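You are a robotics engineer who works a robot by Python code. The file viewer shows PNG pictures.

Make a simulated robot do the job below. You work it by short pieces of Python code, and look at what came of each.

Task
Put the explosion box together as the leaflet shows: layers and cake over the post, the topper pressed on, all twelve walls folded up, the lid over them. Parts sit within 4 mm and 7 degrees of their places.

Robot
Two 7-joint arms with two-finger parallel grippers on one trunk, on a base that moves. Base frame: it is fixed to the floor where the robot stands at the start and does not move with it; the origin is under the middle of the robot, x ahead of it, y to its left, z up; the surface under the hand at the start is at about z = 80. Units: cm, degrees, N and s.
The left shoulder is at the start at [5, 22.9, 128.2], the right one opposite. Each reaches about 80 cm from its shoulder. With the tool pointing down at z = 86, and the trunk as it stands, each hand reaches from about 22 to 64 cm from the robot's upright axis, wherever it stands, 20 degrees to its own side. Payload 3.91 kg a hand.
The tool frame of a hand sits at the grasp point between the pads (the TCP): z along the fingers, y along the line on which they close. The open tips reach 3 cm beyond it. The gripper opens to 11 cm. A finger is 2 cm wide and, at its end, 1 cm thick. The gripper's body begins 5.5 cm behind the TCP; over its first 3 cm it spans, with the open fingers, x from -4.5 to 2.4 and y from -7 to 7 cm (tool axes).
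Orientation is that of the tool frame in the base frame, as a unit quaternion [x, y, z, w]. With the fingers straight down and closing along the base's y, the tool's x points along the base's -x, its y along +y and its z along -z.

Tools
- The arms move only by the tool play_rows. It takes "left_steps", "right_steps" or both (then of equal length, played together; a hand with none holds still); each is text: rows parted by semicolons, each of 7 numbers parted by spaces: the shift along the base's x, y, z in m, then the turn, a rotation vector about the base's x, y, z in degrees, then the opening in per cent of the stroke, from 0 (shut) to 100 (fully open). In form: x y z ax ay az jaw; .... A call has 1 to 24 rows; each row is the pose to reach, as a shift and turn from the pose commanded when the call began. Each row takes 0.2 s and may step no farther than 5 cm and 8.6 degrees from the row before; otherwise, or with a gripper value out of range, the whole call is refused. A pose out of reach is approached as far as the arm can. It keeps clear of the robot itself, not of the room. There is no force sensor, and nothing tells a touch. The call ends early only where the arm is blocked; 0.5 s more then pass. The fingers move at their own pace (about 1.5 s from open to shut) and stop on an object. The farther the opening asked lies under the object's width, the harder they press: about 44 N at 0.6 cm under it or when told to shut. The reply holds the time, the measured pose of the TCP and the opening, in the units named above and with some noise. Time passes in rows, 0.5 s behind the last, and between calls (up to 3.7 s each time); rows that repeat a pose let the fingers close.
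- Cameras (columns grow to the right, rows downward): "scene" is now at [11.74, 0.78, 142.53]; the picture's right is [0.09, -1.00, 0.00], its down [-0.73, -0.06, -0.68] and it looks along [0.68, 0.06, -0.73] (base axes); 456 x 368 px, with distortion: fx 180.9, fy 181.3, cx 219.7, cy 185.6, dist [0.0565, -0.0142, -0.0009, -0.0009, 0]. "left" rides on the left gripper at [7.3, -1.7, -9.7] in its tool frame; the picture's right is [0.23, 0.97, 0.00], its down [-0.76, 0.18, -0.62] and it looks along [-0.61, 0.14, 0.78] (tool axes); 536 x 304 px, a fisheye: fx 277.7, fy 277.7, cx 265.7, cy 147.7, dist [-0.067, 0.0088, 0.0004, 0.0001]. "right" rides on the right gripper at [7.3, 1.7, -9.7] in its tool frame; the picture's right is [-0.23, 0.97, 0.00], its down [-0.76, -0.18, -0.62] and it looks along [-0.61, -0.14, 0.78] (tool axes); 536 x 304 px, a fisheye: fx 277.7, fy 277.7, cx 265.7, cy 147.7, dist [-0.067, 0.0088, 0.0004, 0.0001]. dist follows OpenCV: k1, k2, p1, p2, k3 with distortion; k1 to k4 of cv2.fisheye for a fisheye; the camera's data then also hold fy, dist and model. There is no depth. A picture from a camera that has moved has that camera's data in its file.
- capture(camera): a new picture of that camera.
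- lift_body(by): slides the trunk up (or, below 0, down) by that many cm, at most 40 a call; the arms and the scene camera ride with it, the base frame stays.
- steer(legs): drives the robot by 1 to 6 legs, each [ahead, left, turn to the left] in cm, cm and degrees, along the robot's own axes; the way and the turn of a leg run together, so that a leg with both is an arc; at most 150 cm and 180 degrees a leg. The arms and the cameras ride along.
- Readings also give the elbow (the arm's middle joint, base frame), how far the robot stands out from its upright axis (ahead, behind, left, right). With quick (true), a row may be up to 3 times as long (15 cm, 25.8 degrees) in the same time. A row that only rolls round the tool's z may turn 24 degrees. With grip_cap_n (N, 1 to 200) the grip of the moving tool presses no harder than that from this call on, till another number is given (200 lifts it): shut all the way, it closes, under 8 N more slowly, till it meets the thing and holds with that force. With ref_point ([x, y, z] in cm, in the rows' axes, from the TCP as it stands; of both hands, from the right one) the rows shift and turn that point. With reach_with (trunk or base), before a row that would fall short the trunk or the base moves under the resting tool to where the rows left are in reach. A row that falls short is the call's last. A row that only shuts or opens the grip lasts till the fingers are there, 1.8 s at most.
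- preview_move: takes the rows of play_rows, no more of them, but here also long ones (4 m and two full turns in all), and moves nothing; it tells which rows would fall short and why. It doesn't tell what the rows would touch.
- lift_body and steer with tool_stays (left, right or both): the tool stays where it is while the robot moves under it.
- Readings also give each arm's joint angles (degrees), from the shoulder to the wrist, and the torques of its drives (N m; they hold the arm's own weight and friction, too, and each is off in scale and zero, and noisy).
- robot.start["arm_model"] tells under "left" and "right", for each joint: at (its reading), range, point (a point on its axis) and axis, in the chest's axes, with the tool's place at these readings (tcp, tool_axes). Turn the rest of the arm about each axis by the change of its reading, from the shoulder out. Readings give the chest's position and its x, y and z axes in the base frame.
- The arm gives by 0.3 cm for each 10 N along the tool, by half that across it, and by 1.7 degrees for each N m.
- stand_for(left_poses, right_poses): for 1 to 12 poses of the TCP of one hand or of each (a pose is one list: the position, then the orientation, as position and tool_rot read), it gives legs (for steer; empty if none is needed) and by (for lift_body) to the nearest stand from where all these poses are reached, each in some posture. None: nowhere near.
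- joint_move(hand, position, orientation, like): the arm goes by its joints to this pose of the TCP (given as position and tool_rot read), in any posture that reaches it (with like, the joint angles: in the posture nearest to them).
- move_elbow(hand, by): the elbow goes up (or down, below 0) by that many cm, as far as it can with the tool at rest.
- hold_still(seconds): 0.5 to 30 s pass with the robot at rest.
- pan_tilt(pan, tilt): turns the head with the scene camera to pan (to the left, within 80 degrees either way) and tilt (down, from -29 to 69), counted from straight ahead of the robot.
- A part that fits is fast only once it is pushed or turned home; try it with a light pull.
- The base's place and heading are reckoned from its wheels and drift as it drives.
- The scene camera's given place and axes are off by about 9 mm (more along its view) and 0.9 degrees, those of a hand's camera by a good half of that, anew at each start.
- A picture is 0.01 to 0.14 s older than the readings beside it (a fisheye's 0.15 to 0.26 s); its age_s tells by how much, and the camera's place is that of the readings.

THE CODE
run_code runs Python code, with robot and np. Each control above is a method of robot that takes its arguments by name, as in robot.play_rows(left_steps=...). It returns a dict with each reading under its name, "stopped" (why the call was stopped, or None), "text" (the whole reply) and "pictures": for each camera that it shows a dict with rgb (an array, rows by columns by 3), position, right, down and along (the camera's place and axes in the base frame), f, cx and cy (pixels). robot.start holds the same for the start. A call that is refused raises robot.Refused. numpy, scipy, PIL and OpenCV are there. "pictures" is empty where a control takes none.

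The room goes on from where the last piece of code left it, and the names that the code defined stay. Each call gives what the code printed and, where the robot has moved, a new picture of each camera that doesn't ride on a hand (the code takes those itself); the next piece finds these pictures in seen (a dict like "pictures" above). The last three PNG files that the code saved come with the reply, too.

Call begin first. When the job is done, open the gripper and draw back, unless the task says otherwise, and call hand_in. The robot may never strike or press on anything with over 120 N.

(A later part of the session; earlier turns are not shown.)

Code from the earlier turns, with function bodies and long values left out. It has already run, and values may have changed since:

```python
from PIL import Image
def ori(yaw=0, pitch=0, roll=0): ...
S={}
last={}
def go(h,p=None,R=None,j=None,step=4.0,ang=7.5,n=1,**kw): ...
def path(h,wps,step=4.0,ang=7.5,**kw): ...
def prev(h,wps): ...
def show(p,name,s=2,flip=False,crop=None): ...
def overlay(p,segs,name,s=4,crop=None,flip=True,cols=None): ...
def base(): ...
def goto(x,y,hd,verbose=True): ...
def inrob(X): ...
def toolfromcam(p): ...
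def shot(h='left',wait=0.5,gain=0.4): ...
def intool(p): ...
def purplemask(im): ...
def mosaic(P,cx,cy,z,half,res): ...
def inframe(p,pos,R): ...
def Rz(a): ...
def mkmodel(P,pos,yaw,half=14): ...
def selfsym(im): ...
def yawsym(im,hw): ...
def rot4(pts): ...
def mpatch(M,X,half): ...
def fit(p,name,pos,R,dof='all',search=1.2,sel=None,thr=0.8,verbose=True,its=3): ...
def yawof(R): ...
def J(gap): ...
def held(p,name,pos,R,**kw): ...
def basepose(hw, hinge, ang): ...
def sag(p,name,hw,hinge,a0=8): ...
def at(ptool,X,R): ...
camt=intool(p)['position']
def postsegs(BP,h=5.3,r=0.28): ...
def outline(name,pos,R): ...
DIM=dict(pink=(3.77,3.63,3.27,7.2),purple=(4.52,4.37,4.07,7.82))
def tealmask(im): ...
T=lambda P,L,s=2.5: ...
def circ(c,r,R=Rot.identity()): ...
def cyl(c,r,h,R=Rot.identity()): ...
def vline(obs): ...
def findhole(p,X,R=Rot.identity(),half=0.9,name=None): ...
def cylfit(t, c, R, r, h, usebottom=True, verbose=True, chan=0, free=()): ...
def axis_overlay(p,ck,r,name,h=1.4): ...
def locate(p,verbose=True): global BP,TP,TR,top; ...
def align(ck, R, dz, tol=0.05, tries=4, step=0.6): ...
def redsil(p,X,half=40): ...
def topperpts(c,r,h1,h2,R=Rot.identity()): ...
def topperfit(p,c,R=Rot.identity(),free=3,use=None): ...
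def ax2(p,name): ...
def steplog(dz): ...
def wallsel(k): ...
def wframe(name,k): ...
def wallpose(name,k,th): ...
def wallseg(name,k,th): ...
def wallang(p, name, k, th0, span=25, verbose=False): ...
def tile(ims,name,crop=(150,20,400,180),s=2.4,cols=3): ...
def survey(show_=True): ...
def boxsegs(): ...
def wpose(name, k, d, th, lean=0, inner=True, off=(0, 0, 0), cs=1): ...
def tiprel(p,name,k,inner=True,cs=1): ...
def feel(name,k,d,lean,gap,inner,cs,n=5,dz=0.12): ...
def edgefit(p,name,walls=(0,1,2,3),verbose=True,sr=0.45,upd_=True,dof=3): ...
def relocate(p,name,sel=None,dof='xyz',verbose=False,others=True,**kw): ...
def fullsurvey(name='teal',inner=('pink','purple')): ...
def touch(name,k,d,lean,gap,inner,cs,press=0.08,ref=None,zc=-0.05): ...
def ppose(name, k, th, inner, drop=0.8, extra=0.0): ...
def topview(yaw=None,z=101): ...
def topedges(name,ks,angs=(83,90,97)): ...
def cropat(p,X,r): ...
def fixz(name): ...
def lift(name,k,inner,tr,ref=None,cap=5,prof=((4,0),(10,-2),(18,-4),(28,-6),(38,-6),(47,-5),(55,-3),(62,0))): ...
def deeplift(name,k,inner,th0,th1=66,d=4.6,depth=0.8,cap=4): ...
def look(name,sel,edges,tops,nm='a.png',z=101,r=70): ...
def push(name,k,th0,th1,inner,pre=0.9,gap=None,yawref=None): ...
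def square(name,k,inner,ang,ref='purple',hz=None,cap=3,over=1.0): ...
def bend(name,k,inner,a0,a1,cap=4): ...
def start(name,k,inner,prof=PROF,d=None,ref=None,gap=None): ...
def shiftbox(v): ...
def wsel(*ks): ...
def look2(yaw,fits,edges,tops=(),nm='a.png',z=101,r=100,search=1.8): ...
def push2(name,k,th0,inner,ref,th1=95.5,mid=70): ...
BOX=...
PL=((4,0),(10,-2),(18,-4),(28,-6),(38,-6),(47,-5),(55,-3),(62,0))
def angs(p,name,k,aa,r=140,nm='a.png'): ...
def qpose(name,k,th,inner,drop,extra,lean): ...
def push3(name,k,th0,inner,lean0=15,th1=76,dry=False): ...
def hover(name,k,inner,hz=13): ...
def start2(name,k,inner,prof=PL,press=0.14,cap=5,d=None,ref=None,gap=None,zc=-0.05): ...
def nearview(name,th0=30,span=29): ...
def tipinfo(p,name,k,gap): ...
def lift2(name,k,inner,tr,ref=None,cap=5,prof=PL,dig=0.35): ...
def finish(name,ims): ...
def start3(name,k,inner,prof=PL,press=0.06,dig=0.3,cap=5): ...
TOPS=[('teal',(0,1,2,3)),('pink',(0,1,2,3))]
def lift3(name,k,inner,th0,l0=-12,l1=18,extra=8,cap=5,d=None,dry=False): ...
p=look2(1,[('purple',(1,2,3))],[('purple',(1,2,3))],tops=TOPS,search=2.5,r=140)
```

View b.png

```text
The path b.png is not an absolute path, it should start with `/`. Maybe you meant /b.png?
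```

```python
im=Image.open('b.png'); print(im.size); im.resize((1800,int(im.height*1800/im.width))).save('c.png')
```

```text
(2088, 432)
at 1000 s; pictures: c.png
```

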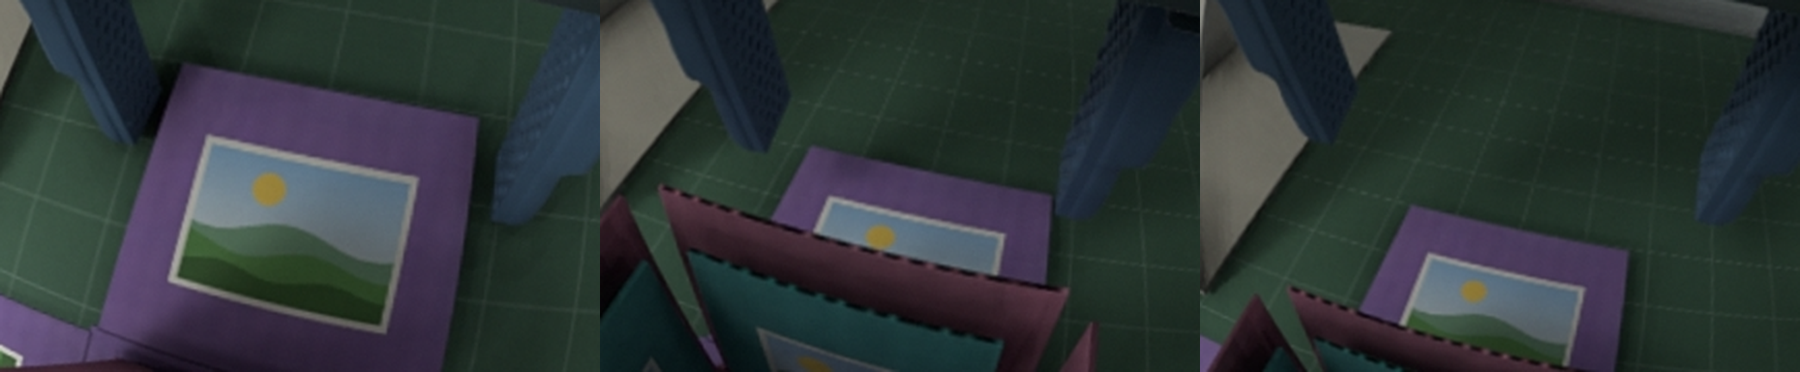

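```python
def lift3(name,k,inner,th0,l0=-3,l1=17,extra=14,cap=4.5,d=None,dry=False,dmax=0.5):
    h,w0,w1,L=DIM[name]; d=d or L-2.4; wd=2*(w0+(w1-w0)*d/L)
    dep=min(dmax,d*np.sin(np.radians(th0))-2*np.sin(np.radians(-l0))+0.0); thc=th0+l1-l0
    def W(th,up=0):
        t=np.radians(min(th,thc)-th0); return wpose(name,k,d,th,min(l0+th-th0,l1),inner,(dep*np.sin(t),0,-dep*np.cos(t)+up),1)
    if dry: prev('left',[W(th0,9),W(th0),W(thc),W(thc+extra)]); return
    go('left',*W(th0,10),J(wd+1.0),grip_cap_n=30,verbose=False); go('left',n=2,verbose=False)
    go('left',*W(th0,1.5),step=2,verbose=False); go('left',n=2,verbose=False)
    p=shot(); a=wallang(p,name,k,th0,4); print('seen',a,'dep',round(dep,2))
    go('left',*W(th0),step=0.4,verbose=False); p0=shot(gain=0)
    go('left',j=J(wd-1.0),grip_cap_n=cap,verbose=False); g0=last['left_finger_gap']
    ths=np.r_[np.linspace(th0,thc,5)[1:],thc+extra/2,thc+extra]
    path('left',[(*W(t),None) for t in ths],verbose=False)
    print('gap',g0,last['left_finger_gap'],'width',round(wd,2))
    p1=shot(gain=0,wait=0)
    go('left',j=J(wd+1.2),verbose=False)
    go('left',S['left']['p']+[0,0,3],step=1.5,verbose=False)
    p2=shot(); tile([p0,p1,p2],'b.png',crop=(150,0,400,180))
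lift3('purple',0,True,6.5)
p=look2(1,[('purple',(1,2,3))],[('purple',(1,2,3))],tops=TOPS,search=2.5,r=140)
print(wallang(p,'purple',0,35,34)); print(BOX)
```

```text
seen [ 0.91  6.5   0.16 -0.12] dep 0.5
gap 8.31 8.31 width 8.32
purple n 11 res 0.05 pos [75.52 -9.02 80.17] ypr [0.94 0.   0.  ]
purple [75.52 -9.03 80.17] 1.07 grow 0.06 n 37 res 0.008
[ 0.92 41.    0.24 -0.08]
{'teal': [array([75.61, -9.03, 80.37]), np.float64(-0.46774411546319006)], 'pink': [array([75.65, -9.04, 80.27]), np.float64(0.32405128013331685)], 'purple': [array([75.52, -9.03, 80.17]), np.float64(1.069009645827327)]}
at 1014 s; pictures: scene, b.png, a.png
```

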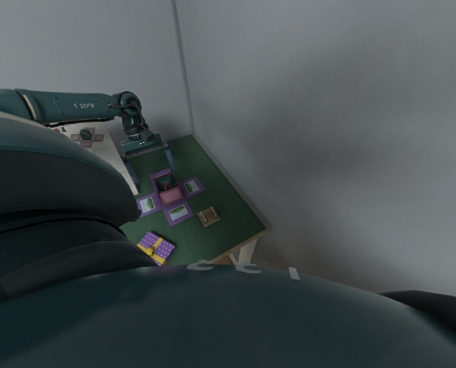

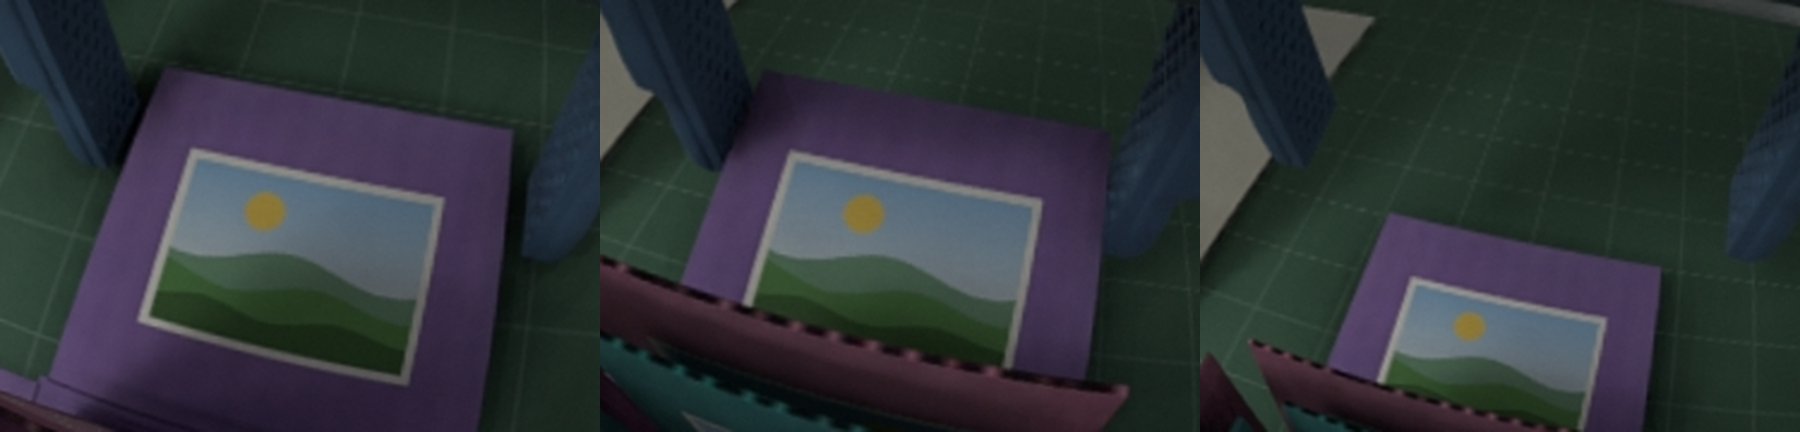

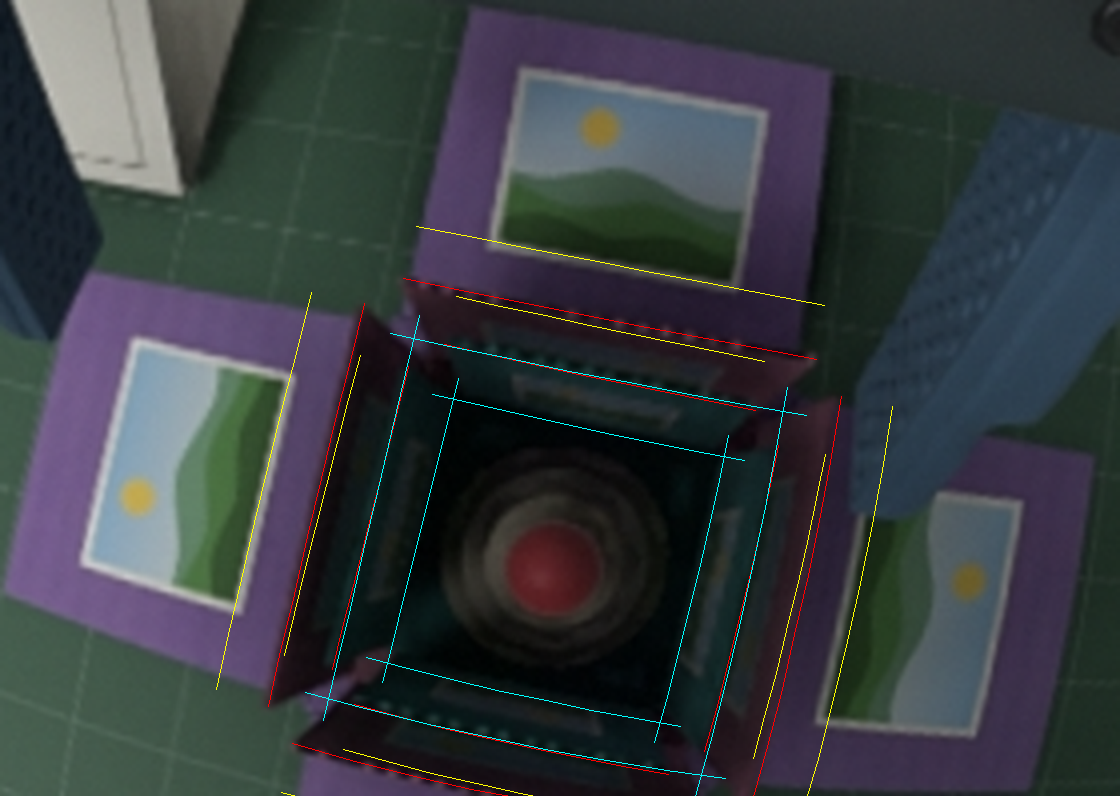

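```python
angs(p,'purple',0,(10,20,30,40),r=150)
print(wallang(p,'purple',0,16,12))
```

```text
[ 0.92 16.    0.   -0.04]
at 1014 s; pictures: a.png
```

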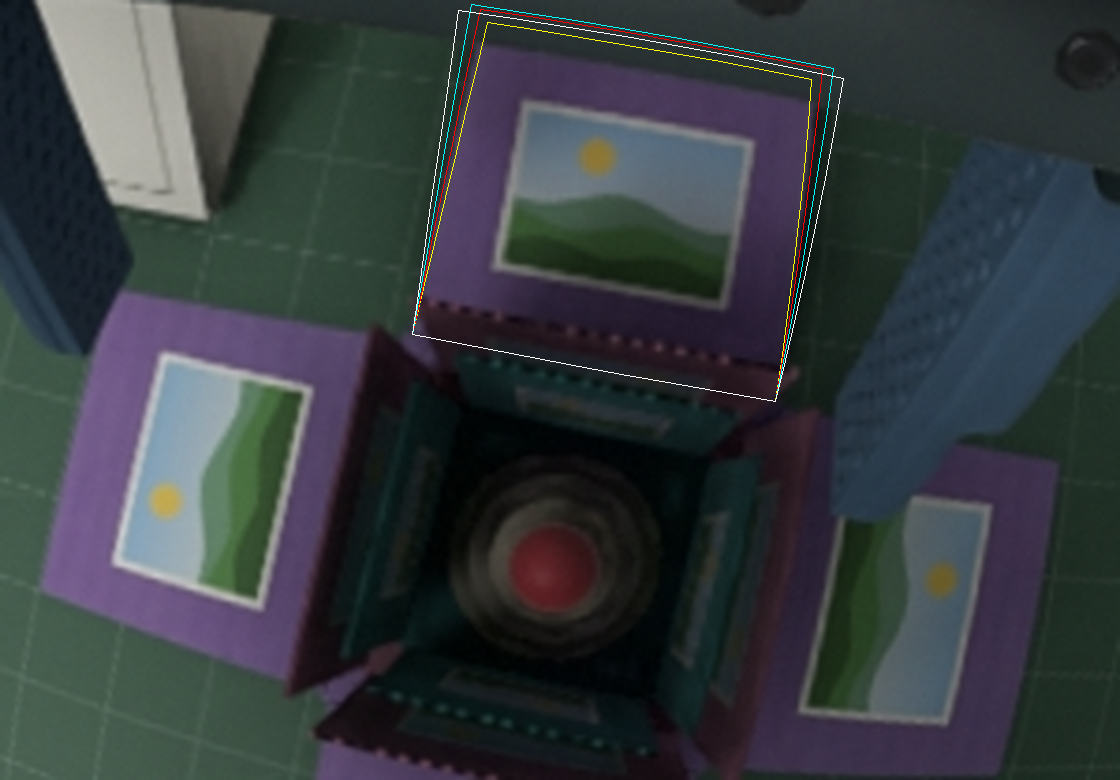

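```python
push3('purple',0,15.5,True,15,dry=True)
push3('purple',0,15.5,True,15)
p=look2(1,[('purple',(1,2,3))],[('purple',(1,2,3))],tops=TOPS,search=2.0,r=140)
a=wallang(p,'purple',0,60,16); print(a); print(BOX); angs(p,'purple',0,(55,65,75),nm='c.png')
```

```text
drop 1.47
every row is in reach
drop 1.47
purple n 12 res 0.06 pos [73.98 -8.99 80.15] ypr [0.83 0.   0.  ]
purple [73.98 -8.99 80.15] 0.97 grow 0.06 n 37 res 0.007
[ 0.87 58.   -0.08 -0.04]
{'teal': [array([74.07, -8.99, 80.35]), np.float64(-0.7065929204145699)], 'pink': [array([74.11, -9.  , 80.25]), np.float64(0.08520247518193702)], 'purple': [array([73.98, -8.99, 80.15]), np.float64(0.9742515445673088)]}
at 1030 s; pictures: scene, b.png, a.png, c.png
```

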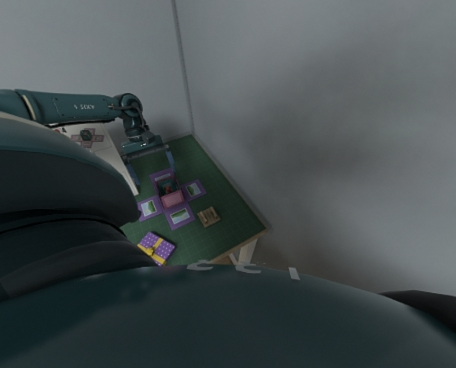

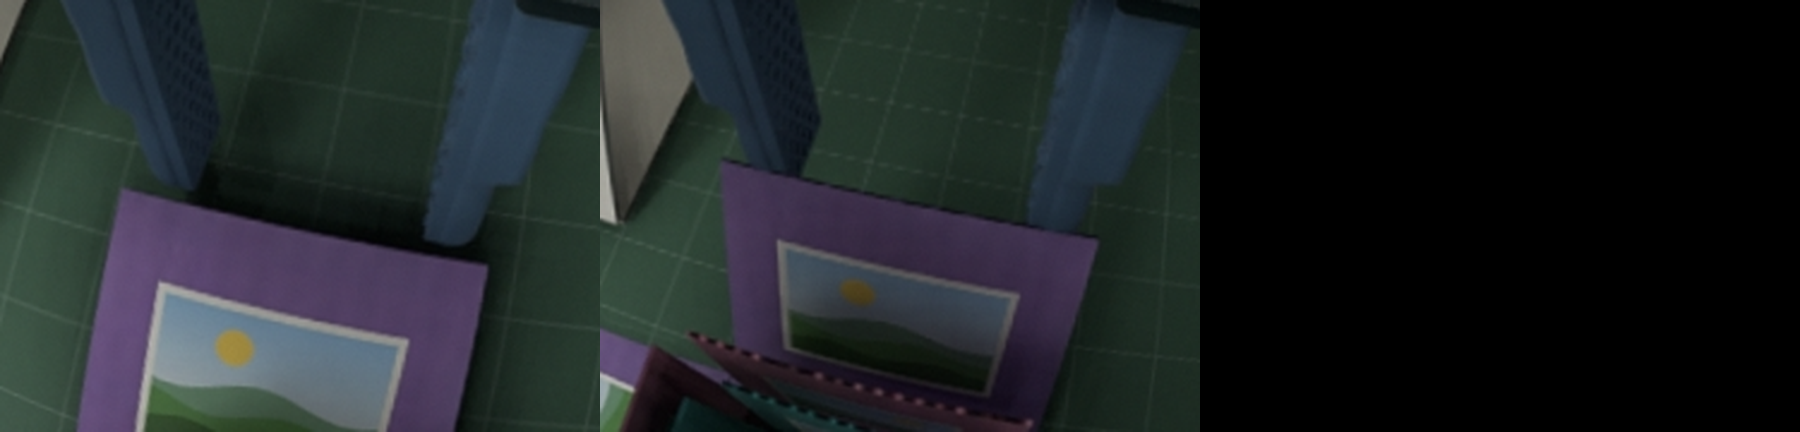

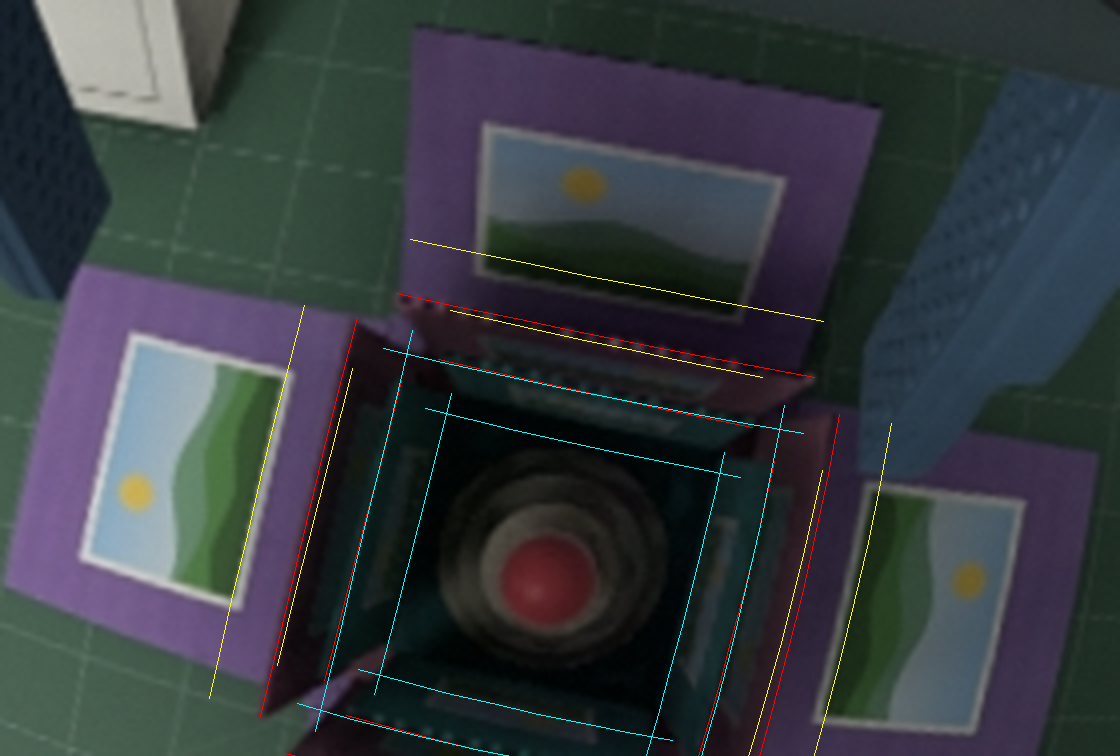

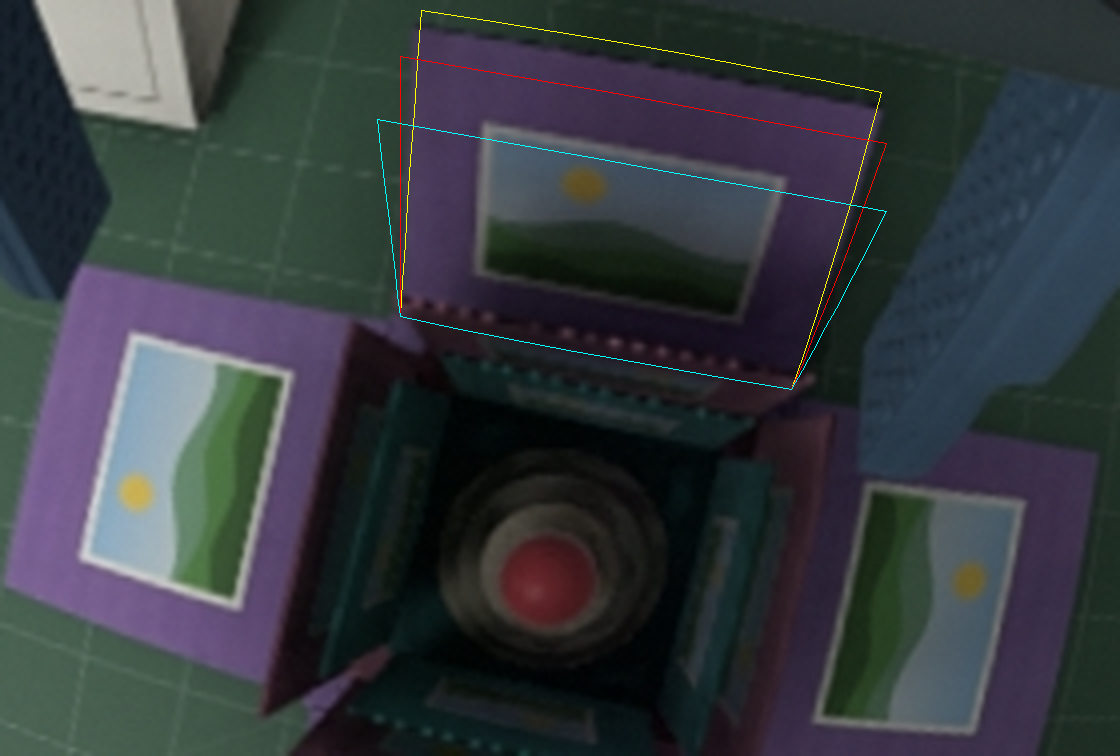

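```python
pp=push('purple',0,57,96.5,True,pre=0.6)
p=look2(1,[('purple',(1,2,3))],[('purple',(1,2,3))],tops=TOPS+[('purple',(0,))],r=140)
print(BOX)
```

```text
purple n 11 res 0.05 pos [73.99 -8.95 80.08] ypr [0.77 0.   0.  ]
purple [73.97 -8.96 80.08] 0.82 grow 0.06 n 45 res 0.01
{'teal': [array([74.08, -8.94, 80.28]), np.float64(-0.9112323972418992)], 'pink': [array([74.12, -8.96, 80.18]), np.float64(-0.11943700164539228)], 'purple': [array([73.97, -8.96, 80.08]), np.float64(0.8214817569650912)]}
at 1043 s; pictures: scene, a.png
```

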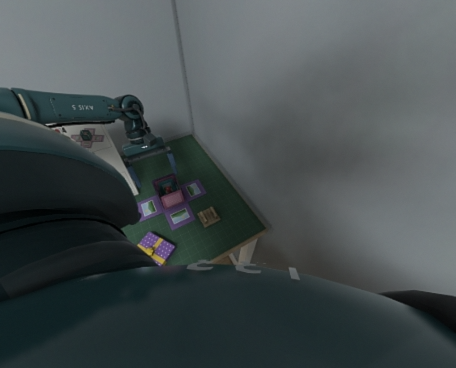

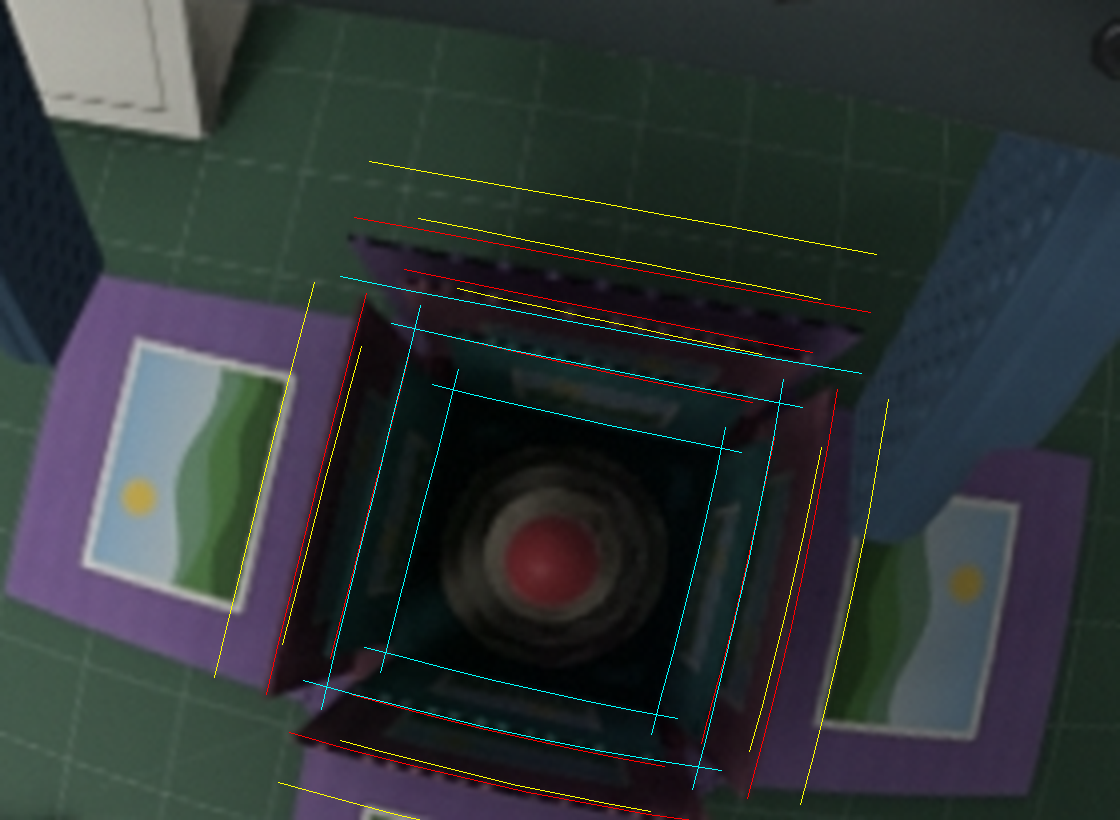

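```python
BOX['pink'][0][:2]=BOX['purple'][0][:2]+[0.0,0.0]; BOX['teal'][0][:2]=BOX['purple'][0][:2]+[0.03,0.0]; BOX['pink'][1]=BOX['purple'][1]-0.4; BOX['teal'][1]=BOX['purple'][1]-1.0
show(p,'c.png',2,flip=True); pTop=p
hover('purple',3,False)
start3('purple',3,False)
p=look2(1,[('purple',(1,2))],[('purple',(1,2))],tops=TOPS+[('purple',(0,))],search=2.5,r=140)
print(wallang(p,'purple',3,30,29)); print(BOX)
```

```text
touch [ 5.38 -0.03 -0.07] dtq [-0.21  0.03 -0.15 -0.12]
dug [ 5.38  0.02 -0.06] dtq [-2.3  -0.64 -1.24 -0.44] gap 8.28
gap 8.27 8.15 width 8.33
purple n 7 res 0.12 pos [73.85 -7.53 80.14] ypr [0.43 0.   0.  ]
purple [73.82 -7.54 80.14] 0.43 grow 0.05 n 23 res 0.005
[ 0.93 27.   -0.08  0.08]
{'teal': [array([73.88, -7.53, 80.34]), np.float64(-0.570351417465528)], 'pink': [array([73.85, -7.53, 80.24]), np.float64(0.029648582534471946)], 'purple': [array([73.82, -7.54, 80.14]), np.float64(0.4320243684719364)]}
at 1064 s; pictures: scene, c.png, b.png, a.png
```

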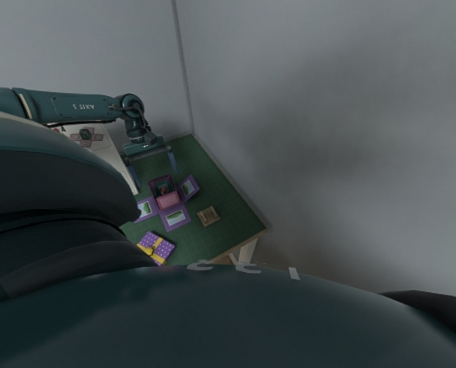

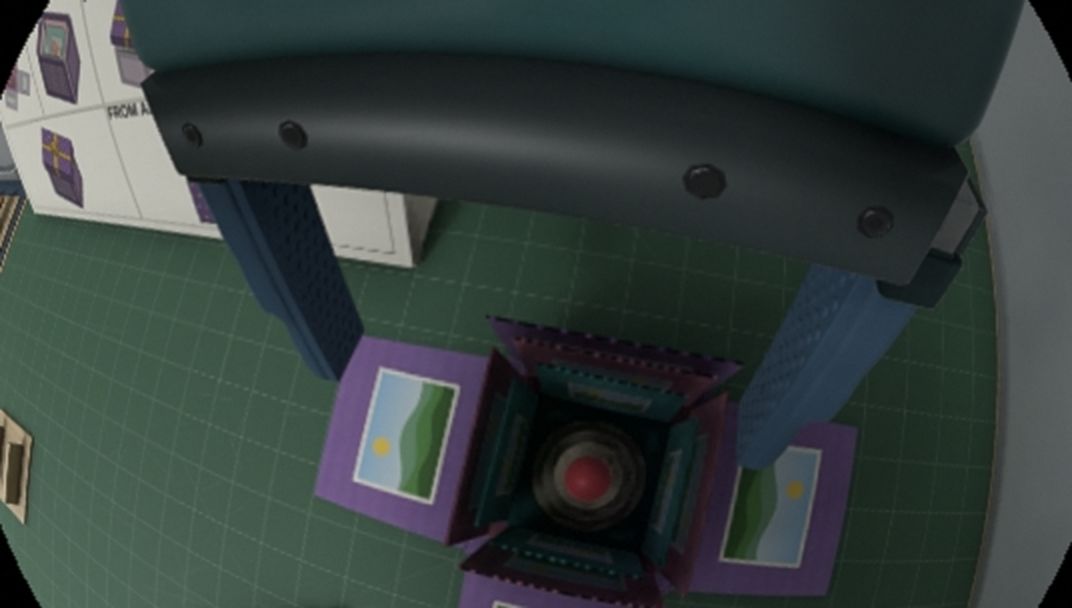

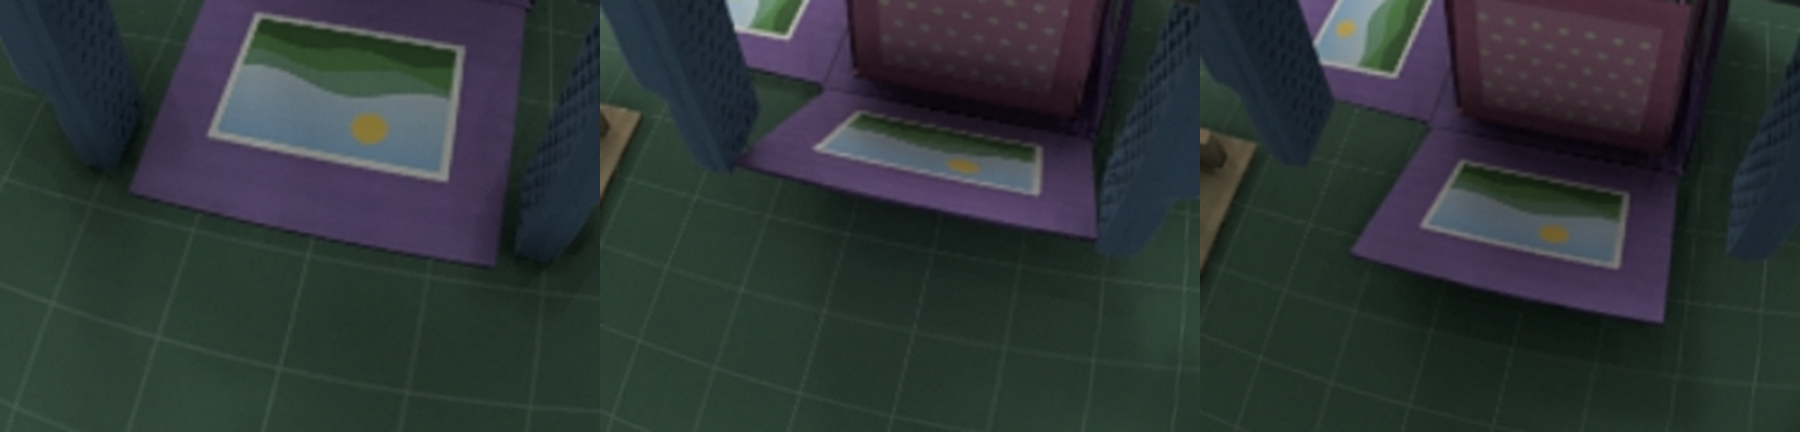

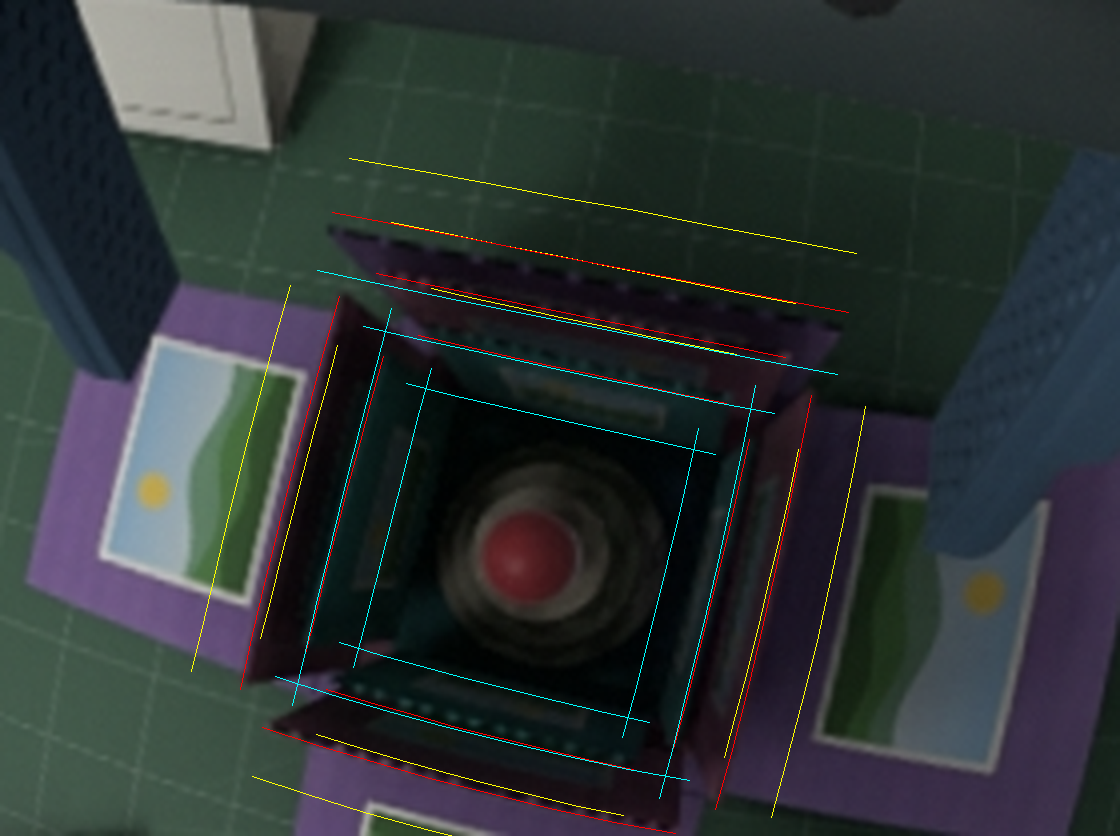

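```python
push3('purple',3,27,False,0)
p=look2(1,[('purple',(1,2))],[('purple',(1,2))],tops=TOPS+[('purple',(0,))],search=2.0,r=140)
a=wallang(p,'purple',3,60,16); print(a); print(BOX); angs(p,'purple',3,(55,65,75),nm='c.png')
```

```text
drop 1.6
purple n 6 res 0.04 pos [73.94 -7.29 80.08] ypr [0.07 0.   0.  ]
purple [73.93 -7.28 80.08] 0.15 grow 0.06 n 24 res 0.006
[ 0.9  66.   -0.12  0.16]
{'teal': [array([74.  , -7.28, 80.28]), np.float64(-0.9278720963903089)], 'pink': [array([73.97, -7.28, 80.18]), np.float64(-0.3278720963903089)], 'purple': [array([73.93, -7.28, 80.08]), np.float64(0.14971097176858564)]}
at 1083 s; pictures: scene, b.png, a.png, c.png
```

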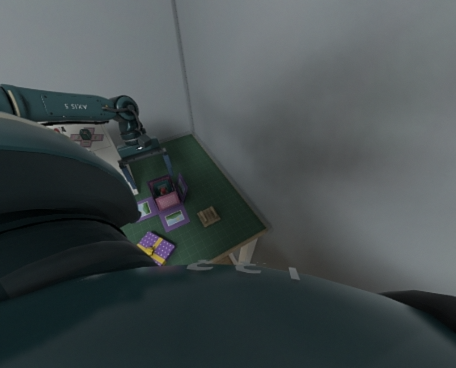

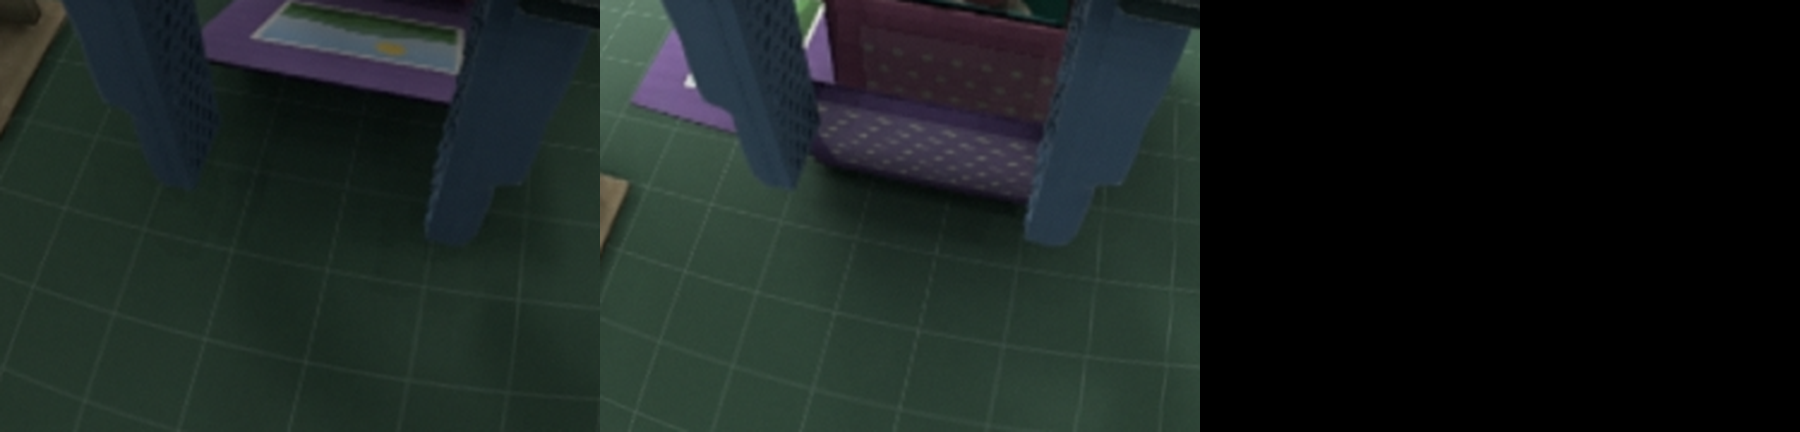

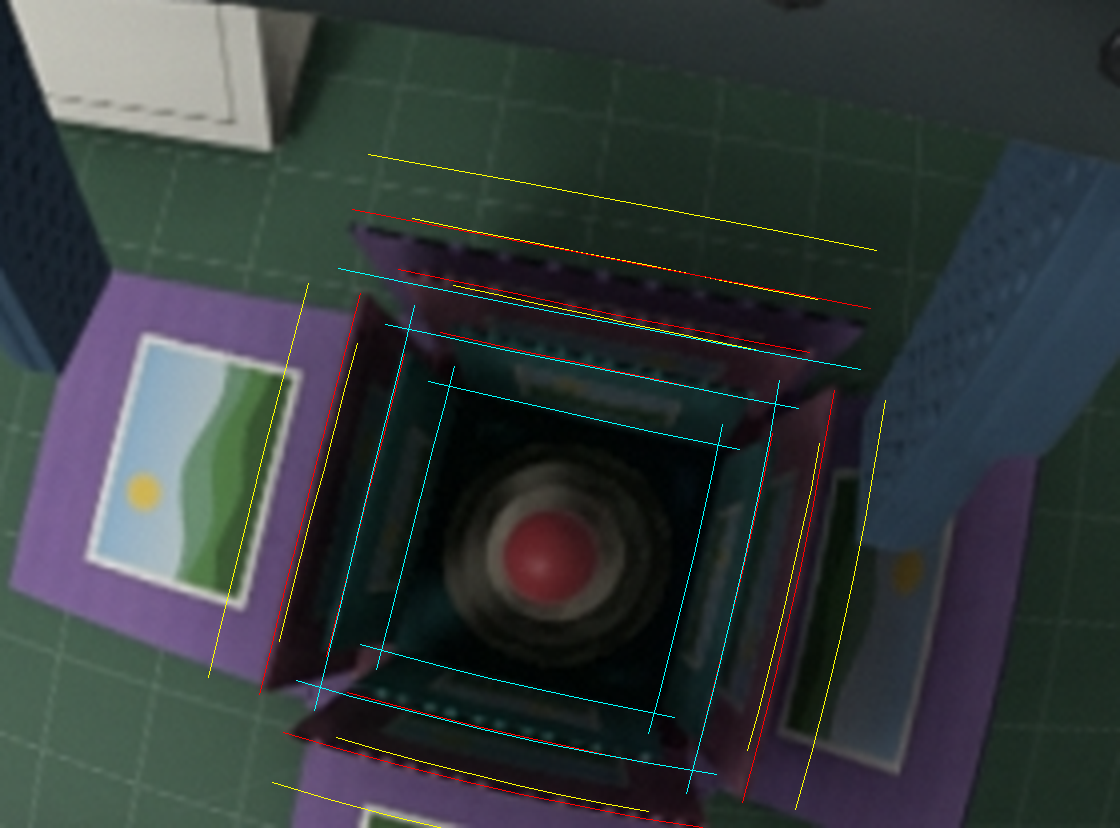

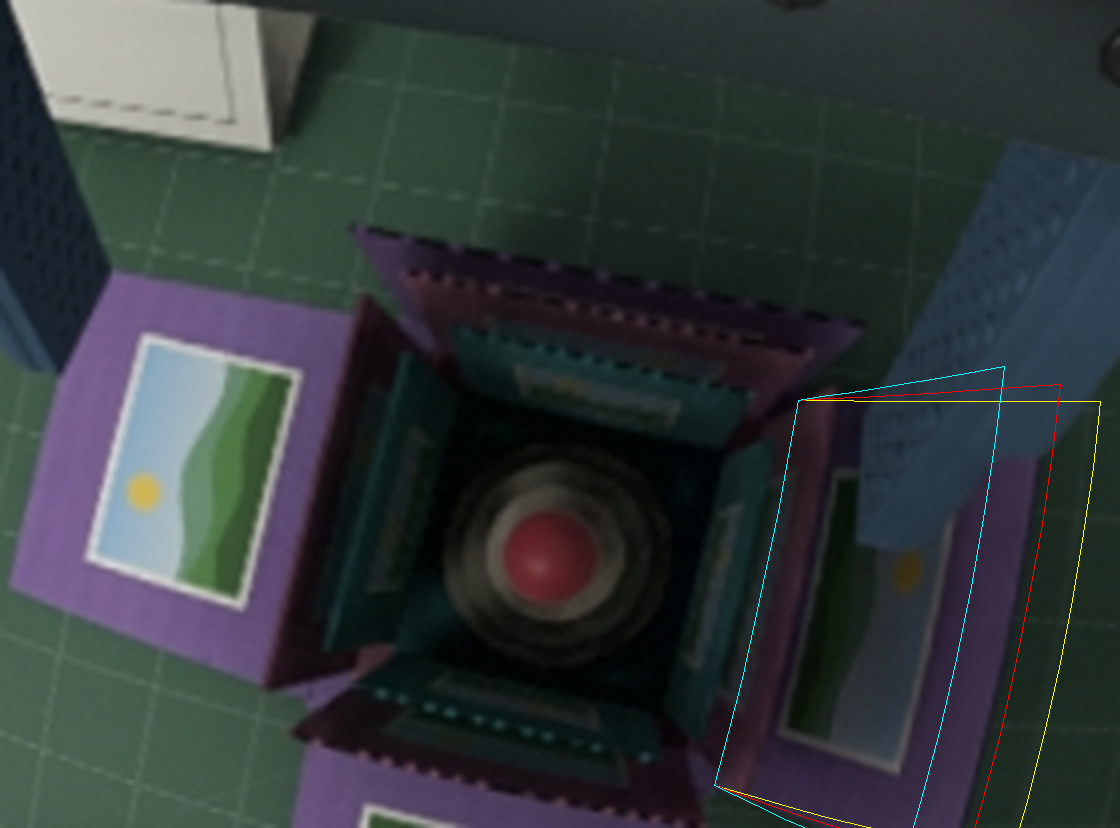

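```python
pp=push('purple',3,66,95.3,False,pre=0.6)
p=look2(1,[('purple',(1,2))],[('purple',(1,2))],tops=TOPS+[('purple',(0,3))],r=140)
print(BOX)
prev('left',[wpose('purple',1,5.4,0,0,True,(0,0,13)),wpose('purple',1,5.4,0,0,True),wpose('purple',1,5.4,40,-6,True),ppose('purple',1,20,True,2,0.9)])
```

```text
purple n 6 res 0.02 pos [74.01 -7.2  80.08] ypr [0.26 0.   0.  ]
purple [73.99 -7.21 80.08] 0.26 grow 0.07 n 25 res 0.008
{'teal': [array([74.09, -7.2 , 80.28]), np.float64(-0.8203879549957851)], 'pink': [array([74.06, -7.2 , 80.18]), np.float64(-0.22038795499578515)], 'purple': [array([73.99, -7.21, 80.08]), np.float64(0.2604840953852735)]}
every row is in reach
at 1098 s; pictures: scene, a.png
```

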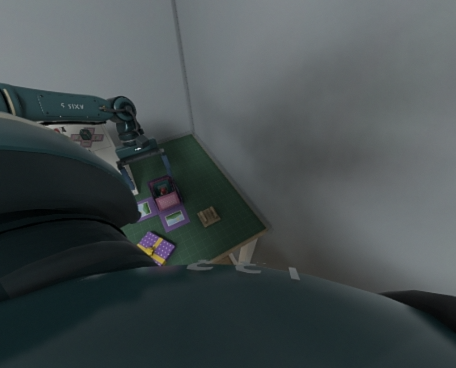

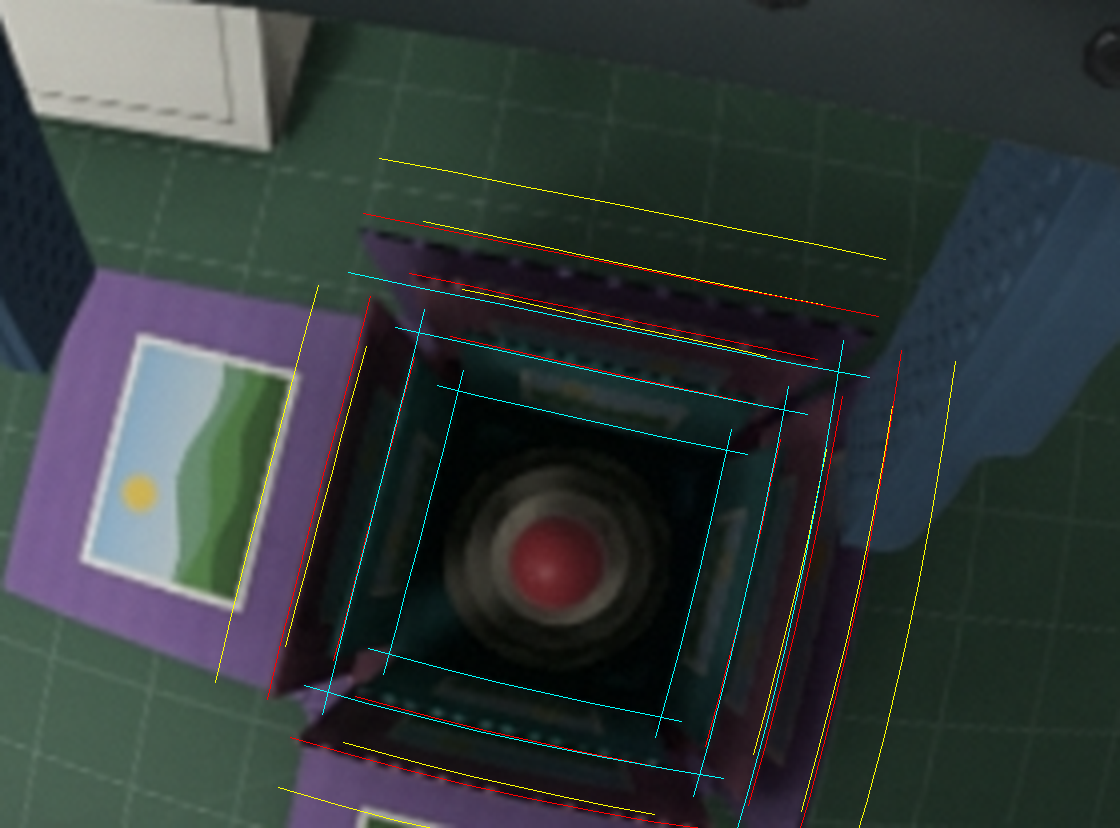

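```python
hover('purple',1,True)
start3('purple',1,True)
p=topview(1); 
R_=ori(1,-16); go('left',at(camt,BOX['purple'][0]*[1,1,0]+[-8,0,105],R_),R_,100,verbose=False); go('left',n=3,verbose=False)
p=shot(); relocate(p,'purple',wsel(2),verbose=True,search=2.5); edgefit(p,'purple',(2,))
a=wallang(p,'purple',1,30,29); print(a); print(BOX)
overlay(p,[wallseg('purple',1,a[1]),wallseg('purple',2,0),wallseg('purple',0,92),wallseg('purple',3,90)],'a.png',2)
```

```text
touch [ 5.46  0.02 -0.03] dtq [-0.24 -0.62 -0.54  0.19]
dug [ 5.49 -0.01 -0.03] dtq [-1.62 -1.87 -1.6   0.75] gap 8.29
gap 8.3 8.15 width 8.32
purple n 5 res 0.03 pos [73.93 -9.07 80.15] ypr [-0.55  0.    0.  ]
purple [72.04 -9.07 80.15] -0.51 grow -0.0 n 10 res 0.006
[ 0.77 49.    0.4   0.4 ]
{'teal': [array([74.02, -9.07, 80.35]), np.float64(-1.6329057038116217)], 'pink': [array([73.99, -9.07, 80.25]), np.float64(-1.0329057038116216)], 'purple': [array([72.04, -9.07, 80.15]), np.float64(-0.5069044382328295)]}
at 1122 s; pictures: scene, b.png, a.png
```

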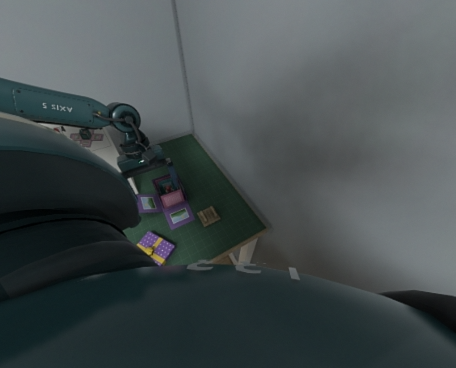

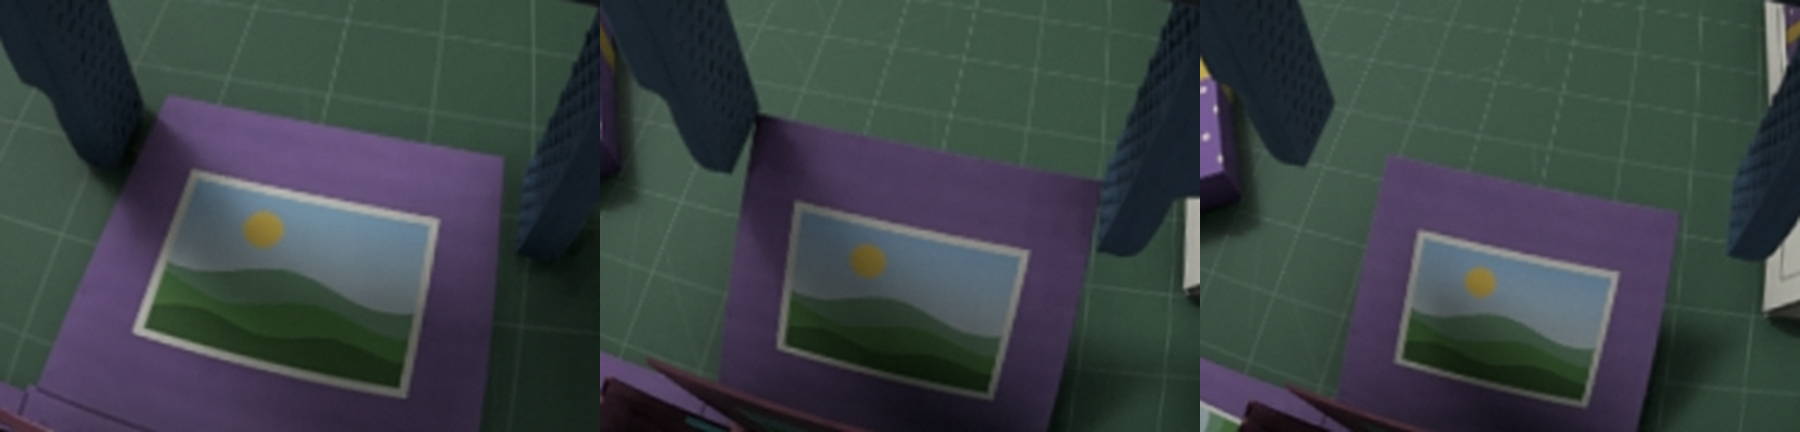

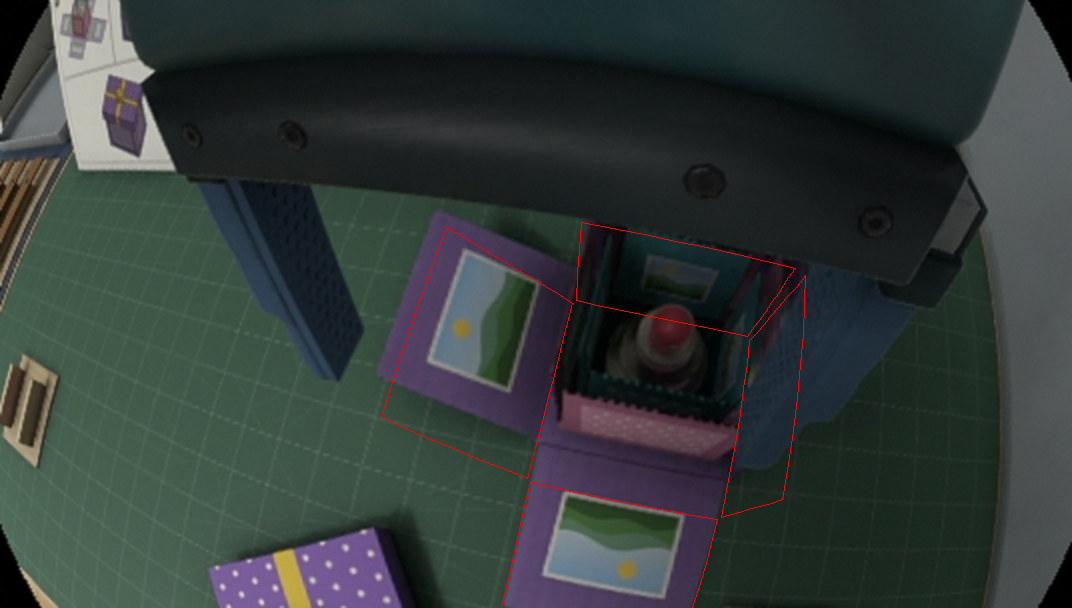

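```python
BOX['purple'][0][0]=73.93
a=wallang(p,'purple',1,30,29); print(a)
overlay(p,[wallseg('purple',1,a[1]),wallseg('purple',2,0),wallseg('purple',0,92),wallseg('purple',3,90)],'a.png',2)
```

```text
[ 0.98 27.    0.12 -0.08]
at 1122 s; pictures: a.png
```

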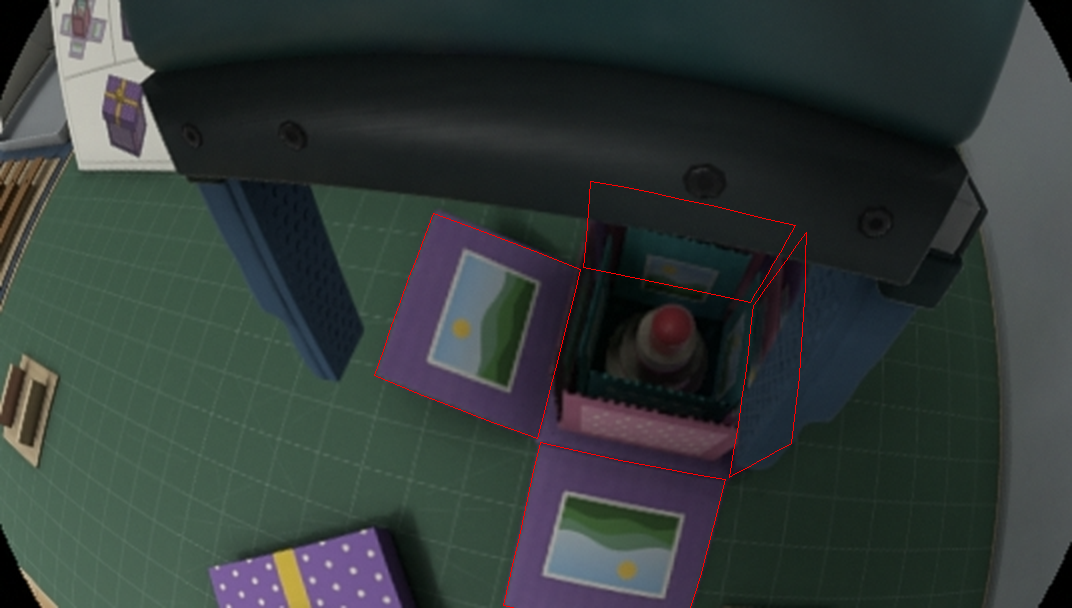

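```python
def nearloc(search=2.0):
    R_=ori(0,-22); go('left',at(camt,BOX['purple'][0]*[1,1,0]+[-7,0.5,105],R_),R_,100,verbose=False); go('left',n=3,verbose=False)
    p=shot(); relocate(p,'purple',wsel(2),verbose=True,search=search); return p
shiftbox([0.05,-0.04,0])
push3('purple',1,27,True,6)
p=nearloc(); a=wallang(p,'purple',1,60,16); print(a); print(BOX)
overlay(p,[wallseg('purple',1,a[1]),wallseg('purple',2,0),wallseg('purple',0,92),wallseg('purple',3,90)],'a.png',2)
```

```text
drop 1.6
purple n 6 res 0.03 pos [73.82 -9.25 80.11] ypr [-0.79  0.    0.  ]
[ 0.91 68.    0.12 -0.16]
{'teal': [array([73.91, -9.25, 80.31]), np.float64(-1.9163593190186465)], 'pink': [array([73.88, -9.25, 80.21]), np.float64(-1.3163593190186464)], 'purple': [array([73.82, -9.25, 80.11]), np.float64(-0.7903580534398542)]}
at 1140 s; pictures: scene, b.png, a.png
```

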